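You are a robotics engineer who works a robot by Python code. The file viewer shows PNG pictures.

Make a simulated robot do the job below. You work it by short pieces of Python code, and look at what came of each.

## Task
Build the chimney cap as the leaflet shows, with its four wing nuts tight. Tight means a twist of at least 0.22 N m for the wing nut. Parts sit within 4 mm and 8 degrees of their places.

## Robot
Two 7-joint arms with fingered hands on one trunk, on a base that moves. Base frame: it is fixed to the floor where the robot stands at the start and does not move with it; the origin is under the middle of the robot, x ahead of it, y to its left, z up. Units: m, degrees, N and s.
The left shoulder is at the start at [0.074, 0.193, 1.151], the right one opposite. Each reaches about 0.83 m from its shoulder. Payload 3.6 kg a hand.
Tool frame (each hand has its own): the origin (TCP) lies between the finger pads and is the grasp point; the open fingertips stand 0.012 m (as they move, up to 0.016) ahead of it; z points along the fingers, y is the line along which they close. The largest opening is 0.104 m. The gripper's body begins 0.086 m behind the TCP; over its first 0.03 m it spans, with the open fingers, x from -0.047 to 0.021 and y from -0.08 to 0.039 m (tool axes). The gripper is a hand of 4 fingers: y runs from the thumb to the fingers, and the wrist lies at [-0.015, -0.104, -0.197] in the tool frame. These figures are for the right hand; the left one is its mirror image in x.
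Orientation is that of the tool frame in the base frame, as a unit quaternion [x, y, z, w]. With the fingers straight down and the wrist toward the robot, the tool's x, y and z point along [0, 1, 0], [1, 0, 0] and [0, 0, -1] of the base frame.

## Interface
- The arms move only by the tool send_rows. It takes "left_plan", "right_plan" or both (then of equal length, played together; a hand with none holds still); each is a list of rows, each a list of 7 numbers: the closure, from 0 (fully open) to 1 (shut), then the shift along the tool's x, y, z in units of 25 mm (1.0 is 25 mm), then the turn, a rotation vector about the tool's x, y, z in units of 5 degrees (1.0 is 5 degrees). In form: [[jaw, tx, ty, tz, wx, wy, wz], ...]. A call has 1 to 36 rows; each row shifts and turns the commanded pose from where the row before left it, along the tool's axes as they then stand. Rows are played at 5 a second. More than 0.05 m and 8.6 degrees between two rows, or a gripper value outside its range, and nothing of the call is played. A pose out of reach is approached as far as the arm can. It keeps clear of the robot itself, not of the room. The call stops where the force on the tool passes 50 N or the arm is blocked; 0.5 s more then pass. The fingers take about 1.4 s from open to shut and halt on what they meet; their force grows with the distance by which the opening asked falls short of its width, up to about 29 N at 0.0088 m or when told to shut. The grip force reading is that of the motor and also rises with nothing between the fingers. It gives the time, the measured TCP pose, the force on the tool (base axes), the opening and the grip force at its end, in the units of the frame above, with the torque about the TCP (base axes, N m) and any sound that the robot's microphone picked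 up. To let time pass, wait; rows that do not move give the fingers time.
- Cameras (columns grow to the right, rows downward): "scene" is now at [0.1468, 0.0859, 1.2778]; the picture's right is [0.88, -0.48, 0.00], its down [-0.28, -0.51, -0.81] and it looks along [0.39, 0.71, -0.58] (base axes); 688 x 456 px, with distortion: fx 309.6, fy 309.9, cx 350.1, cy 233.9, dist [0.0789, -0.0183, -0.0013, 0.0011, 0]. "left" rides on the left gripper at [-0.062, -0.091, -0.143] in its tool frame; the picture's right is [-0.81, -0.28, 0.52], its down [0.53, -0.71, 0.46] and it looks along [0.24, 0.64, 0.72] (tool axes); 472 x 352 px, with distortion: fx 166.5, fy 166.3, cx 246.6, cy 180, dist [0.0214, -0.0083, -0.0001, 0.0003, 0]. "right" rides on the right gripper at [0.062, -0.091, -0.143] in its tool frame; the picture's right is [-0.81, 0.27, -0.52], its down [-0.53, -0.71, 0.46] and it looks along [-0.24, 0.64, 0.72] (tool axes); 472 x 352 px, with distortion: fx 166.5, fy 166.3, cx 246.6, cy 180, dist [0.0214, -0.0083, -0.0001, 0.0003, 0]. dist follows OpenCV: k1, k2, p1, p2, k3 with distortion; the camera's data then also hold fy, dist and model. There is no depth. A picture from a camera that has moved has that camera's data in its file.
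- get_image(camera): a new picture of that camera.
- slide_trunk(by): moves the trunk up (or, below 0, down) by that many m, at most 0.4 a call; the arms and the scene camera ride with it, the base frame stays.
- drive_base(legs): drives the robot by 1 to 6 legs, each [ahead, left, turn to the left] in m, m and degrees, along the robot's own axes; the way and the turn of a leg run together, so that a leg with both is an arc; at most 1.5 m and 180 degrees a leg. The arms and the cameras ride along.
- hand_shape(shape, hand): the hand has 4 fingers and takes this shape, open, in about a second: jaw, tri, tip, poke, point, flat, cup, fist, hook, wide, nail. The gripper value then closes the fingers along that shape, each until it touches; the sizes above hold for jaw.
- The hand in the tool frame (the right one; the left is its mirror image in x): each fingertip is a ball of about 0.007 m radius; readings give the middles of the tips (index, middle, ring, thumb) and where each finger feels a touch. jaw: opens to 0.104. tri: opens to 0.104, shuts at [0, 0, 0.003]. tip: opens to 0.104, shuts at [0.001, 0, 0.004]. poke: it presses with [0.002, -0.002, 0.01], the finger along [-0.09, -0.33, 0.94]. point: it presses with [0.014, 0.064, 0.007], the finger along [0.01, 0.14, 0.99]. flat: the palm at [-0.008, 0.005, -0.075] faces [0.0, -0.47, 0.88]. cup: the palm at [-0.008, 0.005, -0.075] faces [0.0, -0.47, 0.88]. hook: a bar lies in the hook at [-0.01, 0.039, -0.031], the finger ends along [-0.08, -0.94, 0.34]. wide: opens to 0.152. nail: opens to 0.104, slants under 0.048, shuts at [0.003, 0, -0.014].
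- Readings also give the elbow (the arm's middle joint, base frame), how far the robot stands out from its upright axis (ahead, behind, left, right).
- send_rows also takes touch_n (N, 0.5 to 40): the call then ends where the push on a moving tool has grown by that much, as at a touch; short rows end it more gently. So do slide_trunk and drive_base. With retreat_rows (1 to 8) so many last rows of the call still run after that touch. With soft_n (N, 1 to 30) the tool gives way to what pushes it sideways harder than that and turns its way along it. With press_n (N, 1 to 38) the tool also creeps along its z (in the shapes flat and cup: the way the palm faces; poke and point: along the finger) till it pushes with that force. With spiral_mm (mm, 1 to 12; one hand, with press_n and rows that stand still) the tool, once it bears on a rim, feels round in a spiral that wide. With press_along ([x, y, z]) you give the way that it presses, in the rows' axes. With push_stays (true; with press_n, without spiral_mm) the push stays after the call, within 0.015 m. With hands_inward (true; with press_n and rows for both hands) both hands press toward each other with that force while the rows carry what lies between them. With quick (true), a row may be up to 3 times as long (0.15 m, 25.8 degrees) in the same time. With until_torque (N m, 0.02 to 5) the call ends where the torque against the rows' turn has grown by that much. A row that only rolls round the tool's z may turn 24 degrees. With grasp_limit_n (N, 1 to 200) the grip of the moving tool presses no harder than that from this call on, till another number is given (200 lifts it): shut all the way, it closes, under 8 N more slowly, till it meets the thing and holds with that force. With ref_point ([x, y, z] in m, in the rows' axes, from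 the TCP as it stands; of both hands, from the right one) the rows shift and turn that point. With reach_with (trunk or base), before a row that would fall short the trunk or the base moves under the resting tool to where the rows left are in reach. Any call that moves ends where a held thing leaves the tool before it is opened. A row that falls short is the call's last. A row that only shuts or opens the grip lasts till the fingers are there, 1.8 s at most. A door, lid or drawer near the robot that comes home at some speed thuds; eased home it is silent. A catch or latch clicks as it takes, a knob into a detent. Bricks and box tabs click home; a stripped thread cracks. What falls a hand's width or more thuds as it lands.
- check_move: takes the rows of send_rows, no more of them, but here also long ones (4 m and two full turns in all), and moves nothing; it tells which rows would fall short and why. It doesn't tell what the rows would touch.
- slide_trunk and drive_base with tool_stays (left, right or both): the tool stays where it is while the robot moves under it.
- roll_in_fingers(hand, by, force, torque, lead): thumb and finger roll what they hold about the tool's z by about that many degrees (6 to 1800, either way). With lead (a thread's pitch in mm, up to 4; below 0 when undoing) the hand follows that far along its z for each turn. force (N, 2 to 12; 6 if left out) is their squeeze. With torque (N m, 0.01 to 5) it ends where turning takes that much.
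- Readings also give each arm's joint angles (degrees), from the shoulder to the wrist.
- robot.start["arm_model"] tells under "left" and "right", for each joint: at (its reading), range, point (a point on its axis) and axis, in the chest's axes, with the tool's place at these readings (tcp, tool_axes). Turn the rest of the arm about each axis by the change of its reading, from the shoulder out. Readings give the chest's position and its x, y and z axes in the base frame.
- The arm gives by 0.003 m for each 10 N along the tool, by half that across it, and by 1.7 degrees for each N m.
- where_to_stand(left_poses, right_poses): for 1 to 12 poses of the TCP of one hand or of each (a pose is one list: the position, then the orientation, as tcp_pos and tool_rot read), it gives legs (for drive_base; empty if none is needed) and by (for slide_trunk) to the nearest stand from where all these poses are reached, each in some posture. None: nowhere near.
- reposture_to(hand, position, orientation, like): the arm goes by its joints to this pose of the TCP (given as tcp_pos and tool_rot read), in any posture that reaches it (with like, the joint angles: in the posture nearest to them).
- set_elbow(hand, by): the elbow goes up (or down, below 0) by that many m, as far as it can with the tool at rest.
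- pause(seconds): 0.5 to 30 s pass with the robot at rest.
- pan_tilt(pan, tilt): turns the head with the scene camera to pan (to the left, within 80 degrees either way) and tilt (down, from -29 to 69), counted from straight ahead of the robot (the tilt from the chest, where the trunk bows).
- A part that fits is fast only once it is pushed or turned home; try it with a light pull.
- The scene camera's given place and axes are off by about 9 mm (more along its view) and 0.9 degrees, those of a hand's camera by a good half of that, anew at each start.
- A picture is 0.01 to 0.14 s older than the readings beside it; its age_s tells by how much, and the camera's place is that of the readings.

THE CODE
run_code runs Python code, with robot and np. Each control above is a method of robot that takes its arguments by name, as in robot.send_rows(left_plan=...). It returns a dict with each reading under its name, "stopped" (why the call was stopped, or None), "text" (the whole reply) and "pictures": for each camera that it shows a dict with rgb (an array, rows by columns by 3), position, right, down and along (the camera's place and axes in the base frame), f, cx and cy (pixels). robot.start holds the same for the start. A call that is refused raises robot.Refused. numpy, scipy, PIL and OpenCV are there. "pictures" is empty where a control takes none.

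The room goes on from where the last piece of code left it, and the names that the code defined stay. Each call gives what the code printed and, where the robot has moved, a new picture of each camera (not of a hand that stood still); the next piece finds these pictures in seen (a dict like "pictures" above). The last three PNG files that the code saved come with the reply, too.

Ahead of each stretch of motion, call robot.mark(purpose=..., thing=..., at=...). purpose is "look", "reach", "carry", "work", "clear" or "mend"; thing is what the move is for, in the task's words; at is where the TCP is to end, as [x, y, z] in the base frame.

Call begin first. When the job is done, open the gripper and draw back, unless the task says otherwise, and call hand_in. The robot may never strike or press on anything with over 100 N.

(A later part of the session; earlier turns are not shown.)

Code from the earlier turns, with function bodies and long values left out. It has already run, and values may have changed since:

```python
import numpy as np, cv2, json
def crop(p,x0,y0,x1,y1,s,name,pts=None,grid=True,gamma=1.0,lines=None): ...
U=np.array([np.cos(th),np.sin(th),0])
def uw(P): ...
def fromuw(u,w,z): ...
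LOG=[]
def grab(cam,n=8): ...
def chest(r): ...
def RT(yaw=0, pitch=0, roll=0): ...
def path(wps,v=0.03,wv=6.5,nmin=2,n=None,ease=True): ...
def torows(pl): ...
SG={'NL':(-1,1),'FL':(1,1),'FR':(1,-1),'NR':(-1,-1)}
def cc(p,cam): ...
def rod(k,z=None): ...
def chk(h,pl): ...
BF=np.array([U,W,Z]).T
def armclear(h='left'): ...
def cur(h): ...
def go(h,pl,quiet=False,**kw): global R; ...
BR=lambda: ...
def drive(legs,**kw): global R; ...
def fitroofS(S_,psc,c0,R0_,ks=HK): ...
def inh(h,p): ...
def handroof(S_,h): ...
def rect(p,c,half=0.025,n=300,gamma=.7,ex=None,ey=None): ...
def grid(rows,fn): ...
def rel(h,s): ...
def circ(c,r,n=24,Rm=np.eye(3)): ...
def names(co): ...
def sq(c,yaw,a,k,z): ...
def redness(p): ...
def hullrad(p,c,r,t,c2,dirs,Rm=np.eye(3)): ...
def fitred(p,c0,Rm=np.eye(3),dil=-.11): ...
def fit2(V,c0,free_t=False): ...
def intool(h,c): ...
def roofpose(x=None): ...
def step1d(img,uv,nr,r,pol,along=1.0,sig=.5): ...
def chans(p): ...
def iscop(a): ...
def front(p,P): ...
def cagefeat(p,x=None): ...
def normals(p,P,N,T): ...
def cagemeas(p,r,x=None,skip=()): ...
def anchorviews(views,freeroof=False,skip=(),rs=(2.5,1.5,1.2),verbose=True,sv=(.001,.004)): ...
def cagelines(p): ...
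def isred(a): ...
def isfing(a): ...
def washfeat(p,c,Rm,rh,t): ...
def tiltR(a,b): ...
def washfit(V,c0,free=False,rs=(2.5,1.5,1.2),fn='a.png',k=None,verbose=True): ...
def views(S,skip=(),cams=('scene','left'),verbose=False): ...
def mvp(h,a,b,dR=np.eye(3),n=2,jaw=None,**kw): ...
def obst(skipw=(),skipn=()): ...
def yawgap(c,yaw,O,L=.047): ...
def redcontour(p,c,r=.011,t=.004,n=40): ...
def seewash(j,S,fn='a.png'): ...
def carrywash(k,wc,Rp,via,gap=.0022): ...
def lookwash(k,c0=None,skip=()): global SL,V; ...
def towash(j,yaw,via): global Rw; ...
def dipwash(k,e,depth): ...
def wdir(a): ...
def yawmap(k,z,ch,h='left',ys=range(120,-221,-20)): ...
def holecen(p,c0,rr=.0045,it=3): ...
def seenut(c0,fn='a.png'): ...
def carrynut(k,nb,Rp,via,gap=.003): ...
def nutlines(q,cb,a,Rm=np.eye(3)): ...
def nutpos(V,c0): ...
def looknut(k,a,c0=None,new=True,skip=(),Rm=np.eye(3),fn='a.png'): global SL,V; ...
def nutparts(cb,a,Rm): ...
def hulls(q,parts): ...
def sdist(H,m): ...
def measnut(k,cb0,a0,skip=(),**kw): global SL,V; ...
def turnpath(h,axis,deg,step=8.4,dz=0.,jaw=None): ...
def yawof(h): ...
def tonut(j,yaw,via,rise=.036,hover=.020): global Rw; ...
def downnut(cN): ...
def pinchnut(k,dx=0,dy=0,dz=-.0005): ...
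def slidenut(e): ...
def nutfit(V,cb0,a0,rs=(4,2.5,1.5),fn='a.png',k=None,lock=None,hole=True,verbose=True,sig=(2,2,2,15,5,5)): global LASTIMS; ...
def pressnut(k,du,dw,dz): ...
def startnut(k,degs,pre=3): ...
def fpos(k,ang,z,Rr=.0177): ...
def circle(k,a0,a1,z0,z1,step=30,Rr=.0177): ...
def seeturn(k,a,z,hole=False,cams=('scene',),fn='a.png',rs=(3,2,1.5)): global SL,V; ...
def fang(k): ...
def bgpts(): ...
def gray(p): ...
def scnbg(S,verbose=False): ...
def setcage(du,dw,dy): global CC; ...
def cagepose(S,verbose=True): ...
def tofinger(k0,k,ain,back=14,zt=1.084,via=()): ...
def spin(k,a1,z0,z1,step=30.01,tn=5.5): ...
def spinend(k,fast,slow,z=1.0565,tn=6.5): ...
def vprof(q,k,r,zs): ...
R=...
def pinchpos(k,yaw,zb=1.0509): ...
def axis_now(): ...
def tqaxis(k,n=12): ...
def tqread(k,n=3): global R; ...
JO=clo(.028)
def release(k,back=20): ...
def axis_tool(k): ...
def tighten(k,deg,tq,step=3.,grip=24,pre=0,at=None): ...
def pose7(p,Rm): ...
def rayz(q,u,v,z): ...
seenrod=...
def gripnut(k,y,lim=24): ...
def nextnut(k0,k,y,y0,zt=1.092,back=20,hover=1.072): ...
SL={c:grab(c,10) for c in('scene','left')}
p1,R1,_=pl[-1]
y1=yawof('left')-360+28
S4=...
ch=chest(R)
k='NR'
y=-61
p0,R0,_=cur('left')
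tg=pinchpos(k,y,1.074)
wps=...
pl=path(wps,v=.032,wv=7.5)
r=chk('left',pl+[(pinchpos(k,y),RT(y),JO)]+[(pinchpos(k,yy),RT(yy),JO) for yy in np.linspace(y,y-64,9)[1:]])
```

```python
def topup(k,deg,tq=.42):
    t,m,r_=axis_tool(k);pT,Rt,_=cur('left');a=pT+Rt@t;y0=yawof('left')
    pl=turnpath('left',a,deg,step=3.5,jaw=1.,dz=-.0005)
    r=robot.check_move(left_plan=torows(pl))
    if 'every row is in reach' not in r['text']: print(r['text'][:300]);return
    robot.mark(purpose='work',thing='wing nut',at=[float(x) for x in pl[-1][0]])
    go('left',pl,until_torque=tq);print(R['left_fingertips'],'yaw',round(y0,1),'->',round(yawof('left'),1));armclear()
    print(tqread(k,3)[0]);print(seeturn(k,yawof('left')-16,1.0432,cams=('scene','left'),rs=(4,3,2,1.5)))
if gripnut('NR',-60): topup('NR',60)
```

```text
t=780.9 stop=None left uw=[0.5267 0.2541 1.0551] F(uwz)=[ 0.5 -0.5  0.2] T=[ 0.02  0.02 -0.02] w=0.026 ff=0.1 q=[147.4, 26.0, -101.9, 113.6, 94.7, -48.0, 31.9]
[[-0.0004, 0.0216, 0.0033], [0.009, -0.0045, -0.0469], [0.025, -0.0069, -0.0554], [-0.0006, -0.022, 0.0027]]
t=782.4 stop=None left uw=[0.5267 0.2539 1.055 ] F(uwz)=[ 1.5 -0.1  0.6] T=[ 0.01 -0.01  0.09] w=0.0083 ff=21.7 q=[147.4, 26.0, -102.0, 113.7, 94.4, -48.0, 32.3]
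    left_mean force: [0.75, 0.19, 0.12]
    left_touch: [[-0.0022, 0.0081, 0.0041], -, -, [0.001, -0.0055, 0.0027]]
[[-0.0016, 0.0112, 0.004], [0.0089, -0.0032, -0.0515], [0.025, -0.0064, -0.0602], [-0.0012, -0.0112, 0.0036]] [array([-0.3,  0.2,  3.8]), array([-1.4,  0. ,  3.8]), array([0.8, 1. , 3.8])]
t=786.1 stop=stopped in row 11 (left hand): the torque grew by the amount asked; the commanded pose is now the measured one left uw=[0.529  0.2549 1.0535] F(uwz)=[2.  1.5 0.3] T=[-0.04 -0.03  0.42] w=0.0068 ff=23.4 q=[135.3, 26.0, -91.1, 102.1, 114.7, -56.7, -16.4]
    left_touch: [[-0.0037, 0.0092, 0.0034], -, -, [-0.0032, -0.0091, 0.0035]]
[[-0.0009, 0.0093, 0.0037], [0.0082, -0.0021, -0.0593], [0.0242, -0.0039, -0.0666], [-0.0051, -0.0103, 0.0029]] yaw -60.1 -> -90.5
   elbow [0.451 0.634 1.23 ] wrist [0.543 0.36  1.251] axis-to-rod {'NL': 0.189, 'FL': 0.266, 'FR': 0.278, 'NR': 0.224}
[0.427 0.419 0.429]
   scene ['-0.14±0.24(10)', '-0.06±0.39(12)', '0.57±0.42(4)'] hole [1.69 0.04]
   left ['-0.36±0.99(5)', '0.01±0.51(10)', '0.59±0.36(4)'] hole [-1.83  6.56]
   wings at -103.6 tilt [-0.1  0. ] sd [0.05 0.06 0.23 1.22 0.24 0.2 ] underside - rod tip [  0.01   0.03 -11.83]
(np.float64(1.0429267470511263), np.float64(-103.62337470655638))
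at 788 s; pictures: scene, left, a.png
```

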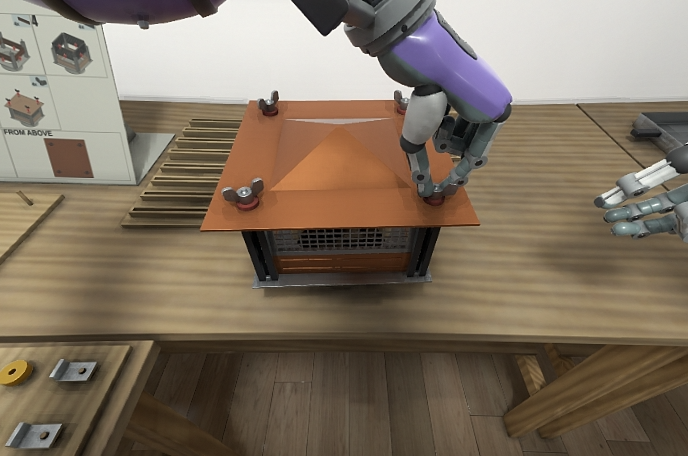

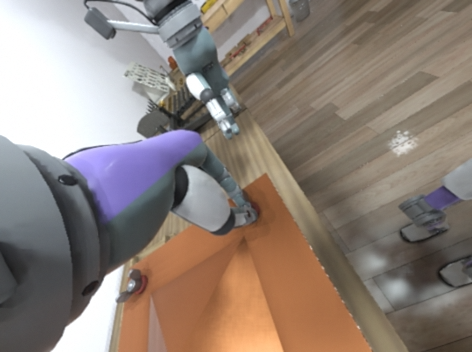

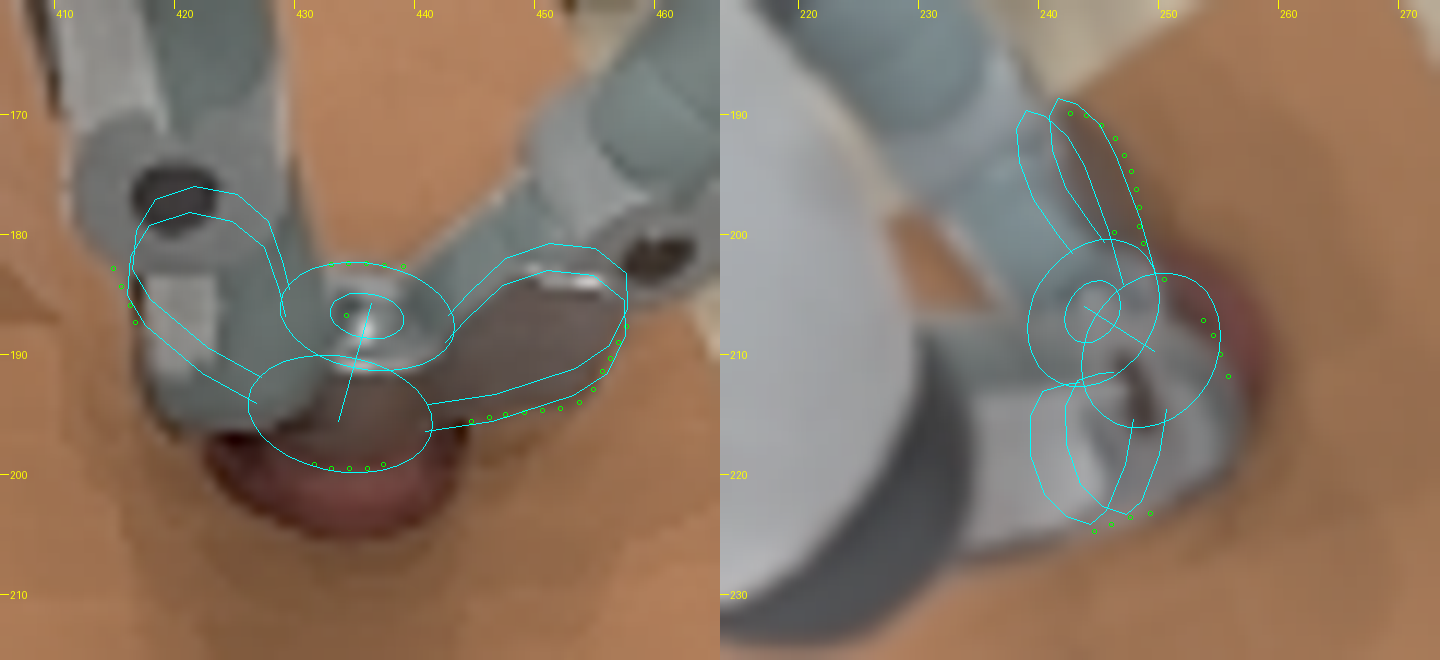

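```python
pl=release('NR',27);p1,R1,_=pl[-1];y1=yawof('left')+27
wps=[(p1,R1,JO),(np.r_[p1[:2],1.082],R1,JO),(fromuw(.50,.29,1.108),RT(y1-3),JO*.8),(fromuw(.42,.45,1.12),RT(-75),.2),(fromuw(.39,.58,1.12),RT(-85),0.)]
pl=pl+path(wps,v=.032,wv=8.)[1:];print(len(pl))
r=chk('left',pl)
if 'every row is in reach' in r['text']:
    robot.mark(purpose='clear',thing='wing nut',at=[float(x) for x in pl[-1][0]])
    go('left',pl);armclear()
    print([l for t in LOG[-8:] for l in t.split('\n') if 'sound' in l or 'crack' in l or 'hear' in l])
    S5={c:grab(c,12) for c in('scene','left','right')}
    P0={k_:seenrod(S4,k_,'scene') for k_ in SG};P1={k_:seenrod(S5,k_,'scene',verbose=(k_=='NL')) for k_ in SG}
    print({k_:((uw(P1[k_])-uw(P0[k_]))*1e3).round(1) for k_ in SG})
    for k_,a_ in(('NL',121),('FL',150),('FR',52),('NR',74)): print(k_,seeturn(k_,a_,1.0432,fn='b.png'))
    crop(S5['scene'],170,70,510,330,4,'c.png',gamma=.75,grid=False)
    crop(S5['right'],0,180,230,352,5,'a.png',gamma=.7,grid=False)
    print(R['text'])
```

```text
20
   CHECK: every row is in reach
t=791.8 stop=None left uw=[0.3955 0.5824 1.1193] F(uwz)=[-0.2  0.4  0.2] T=[ 0.02 -0.01 -0.01] w=0.0924 ff=0.1 q=[144.3, 89.1, -80.2, 125.0, 137.1, -88.9, -38.0]
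   elbow [0.197 0.836 1.173] wrist [0.401 0.688 1.316] axis-to-rod {'NL': 0.371, 'FL': 0.462, 'FR': 0.588, 'NR': 0.463}
[]
   s rms 0.15 e0v:-0.04(30) e1:-0.05(30) e2:0.05(23) e3:-0.04(30) | dv [ 5.8 -1.4  0. ] [-0.02 -0.86 -1.09] dil [-0.05  0.    0.23]
{'NL': array([1.5, 1.3, 0. ]), 'FL': array([ 1.7, -3.1, -0. ]), 'FR': array([-2.7, -3.4, -0.1]), 'NR': array([-2.9,  1.1, -0. ])}
   scene ['-0.08±0.26(20)', '0.05±0.26(25)', '-0.03±0.27(25)'] hole [-0.37  0.02]
   wings at 122.0 tilt [-0.1  0. ] sd [0.05 0.05 0.13 0.9  0.2  0.2 ] underside - rod tip [ -0.01   0.02 -11.4 ]
NL (np.float64(1.043353487554342), np.float64(121.96701321471195))
   scene ['-0.25±0.34(9)', '0.11±0.38(14)', '0.02±0.31(17)'] hole [-3.11  0.6 ]
   wings at 151.0 tilt [-0.1 -0. ] sd [0.05 0.05 0.22 1.05 0.21 0.2 ] underside - rod tip [ -0.     0.02 -11.53]
FL (np.float64(1.043221168200359), np.float64(151.04357460618039))
   scene ['-0.16±0.23(11)', '0.05±0.33(18)', '-0.03±0.37(14)'] hole [-5.11 -0.91]
   wings at 52.2 tilt [-0.  0.] sd [0.05 0.05 0.2  1.65 0.2  0.2 ] underside - rod tip [  0.     0.01 -11.05]
FR (np.float64(1.0436995439896246), np.float64(52.24338987843617))
   scene ['-0.08±0.24(16)', '0.06±0.25(24)', '-0.04±0.28(26)'] hole [0.83 0.11]
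   wings at 73.4 tilt [-0.  0.] sd [0.05 0.05 0.14 0.95 0.2  0.21] underside - rod tip [  0.     0.01 -11.13]
NR (np.float64(1.0436245335451095), np.float64(73.39490496673073))
clock: 791.8
left_tcp_pos: [0.1926, 0.6771, 1.1193]
left_tool_rot: [0.981, 0.192, 0.0, 0.003]
left_ft_force: [-0.3, 0.3, 0.2]
left_torque: [0.02, 0.0, -0.01]
left_width: 0.0924
left_finger_force: 0.1
left_shape: tip
left_fingertips: [[0.0001, 0.0534, 0.0042], [0.0098, -0.0035, -0.0467], [0.0247, -0.0064, -0.055], [0.0013, -0.0591, 0.0002]]
left_joint angles: [144.3, 89.1, -80.2, 125.0, 137.1, -88.9, -38.0]
left_elbow: [-0.0757, 0.8552, 1.1721]
right_tcp_pos: [0.4634, 0.2339, 1.0307]
right_tool_rot: [0.907, 0.176, 0.003, -0.382]
right_ft_force: [0.1, -0.2, 0.1]
right_torque: [0.0, 0.0, 0.03]
right_width: 0.0333
right_finger_force: 0.0
right_shape: tri
right_fingertips: [[0.0082, 0.0227, 0.0042], [-0.008, 0.0228, 0.0038], [-0.0248, -0.0066, -0.0547], [-0.0007, -0.0242, 0.0024]]
right_joint angles: [127.6, 78.5, -81.7, 122.0, 100.1, -92.2, 133.3]
right_elbow: [0.2854, -0.0782, 1.1695]
left joints allow a turn about the tool's z of: [90.0, -60.0]
trunk travel left (down, up): [-0.384, 0.152]
robot x, y, heading: [-0.0202, 0.3451, 17.8]
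stands out: [0.475, 0.262, 0.569, 0.56]
chest position: [0.0348, 0.3613, 1.1637]
chest axes: [[0.8311, 0.2656, -0.4886], [-0.3044, 0.9525, 0.0], [0.4654, 0.1487, 0.8725]]
head pan, tilt: [0.0, 47.9]
at 813 s; pictures: scene, left, b.png, c.png, a.png
```

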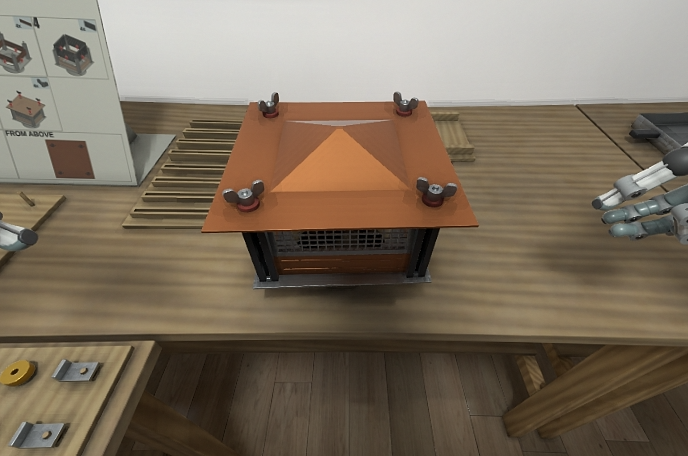

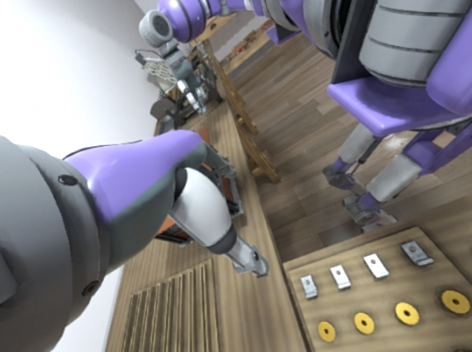

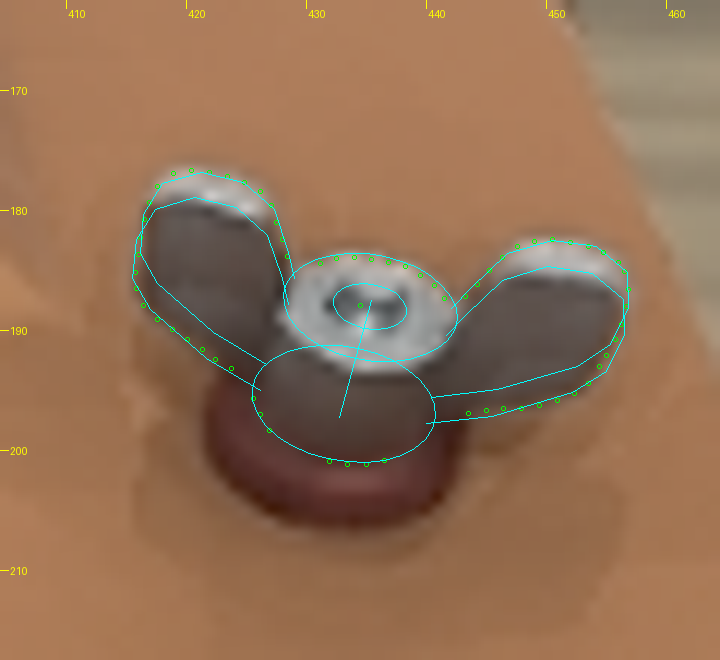

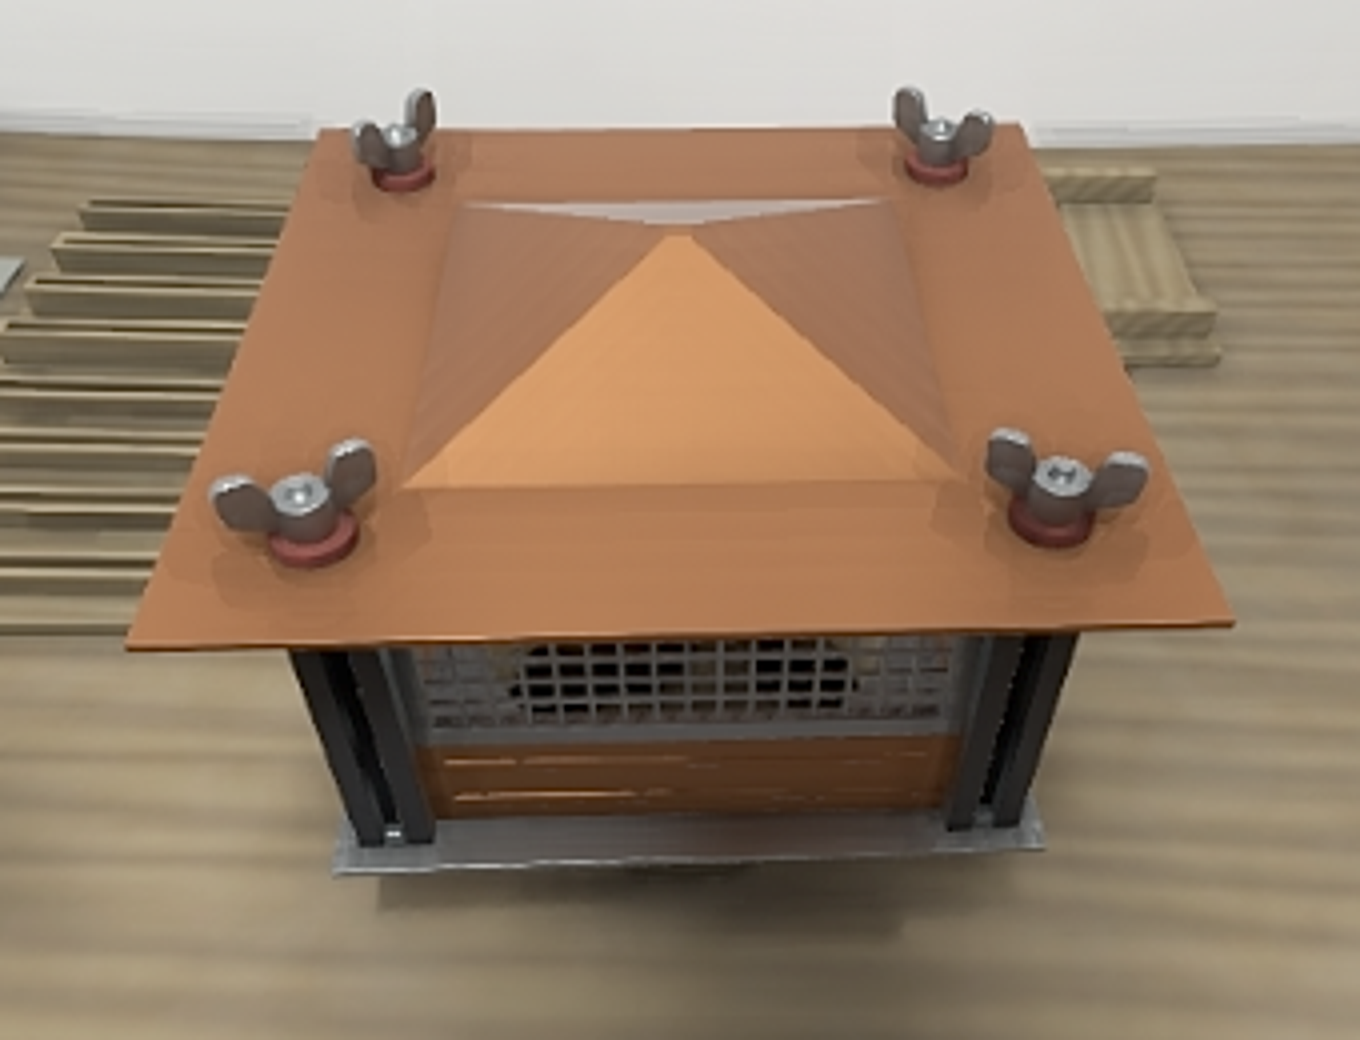

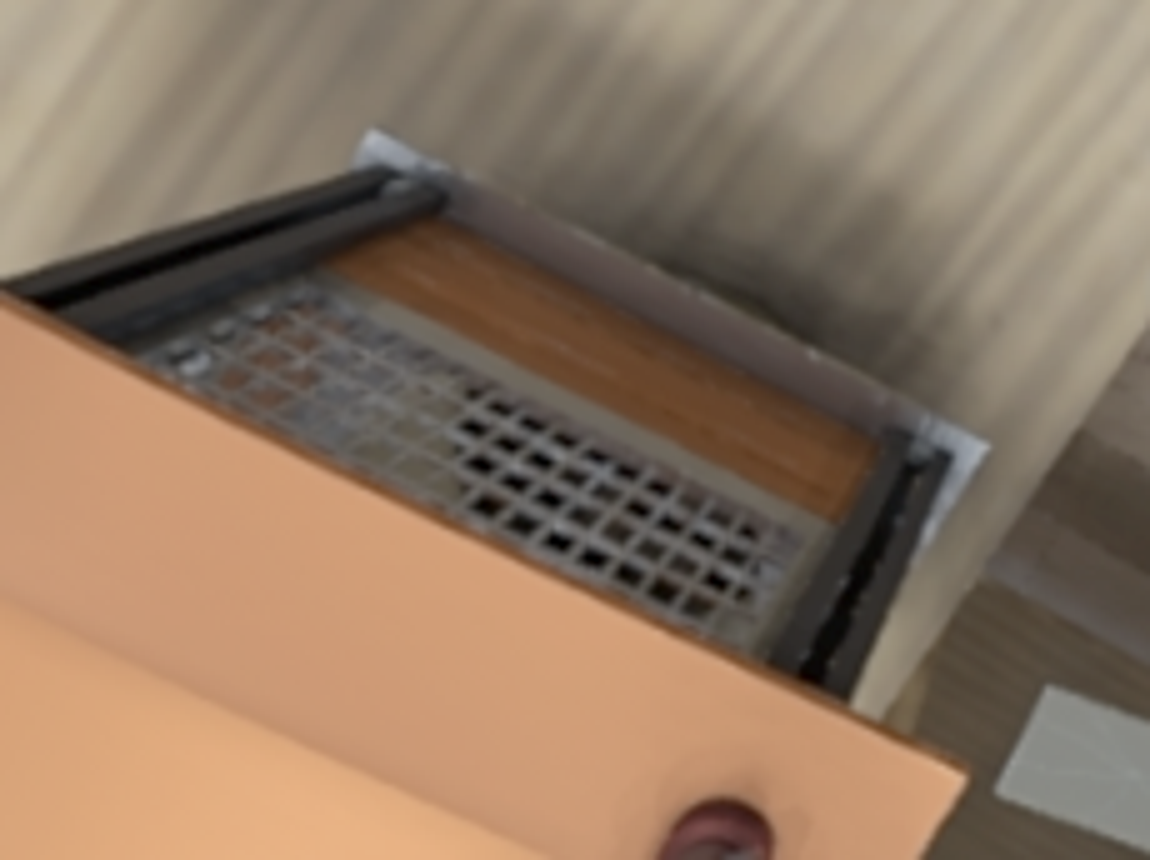

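Request:
hand_in()

```text
Handed in.
```

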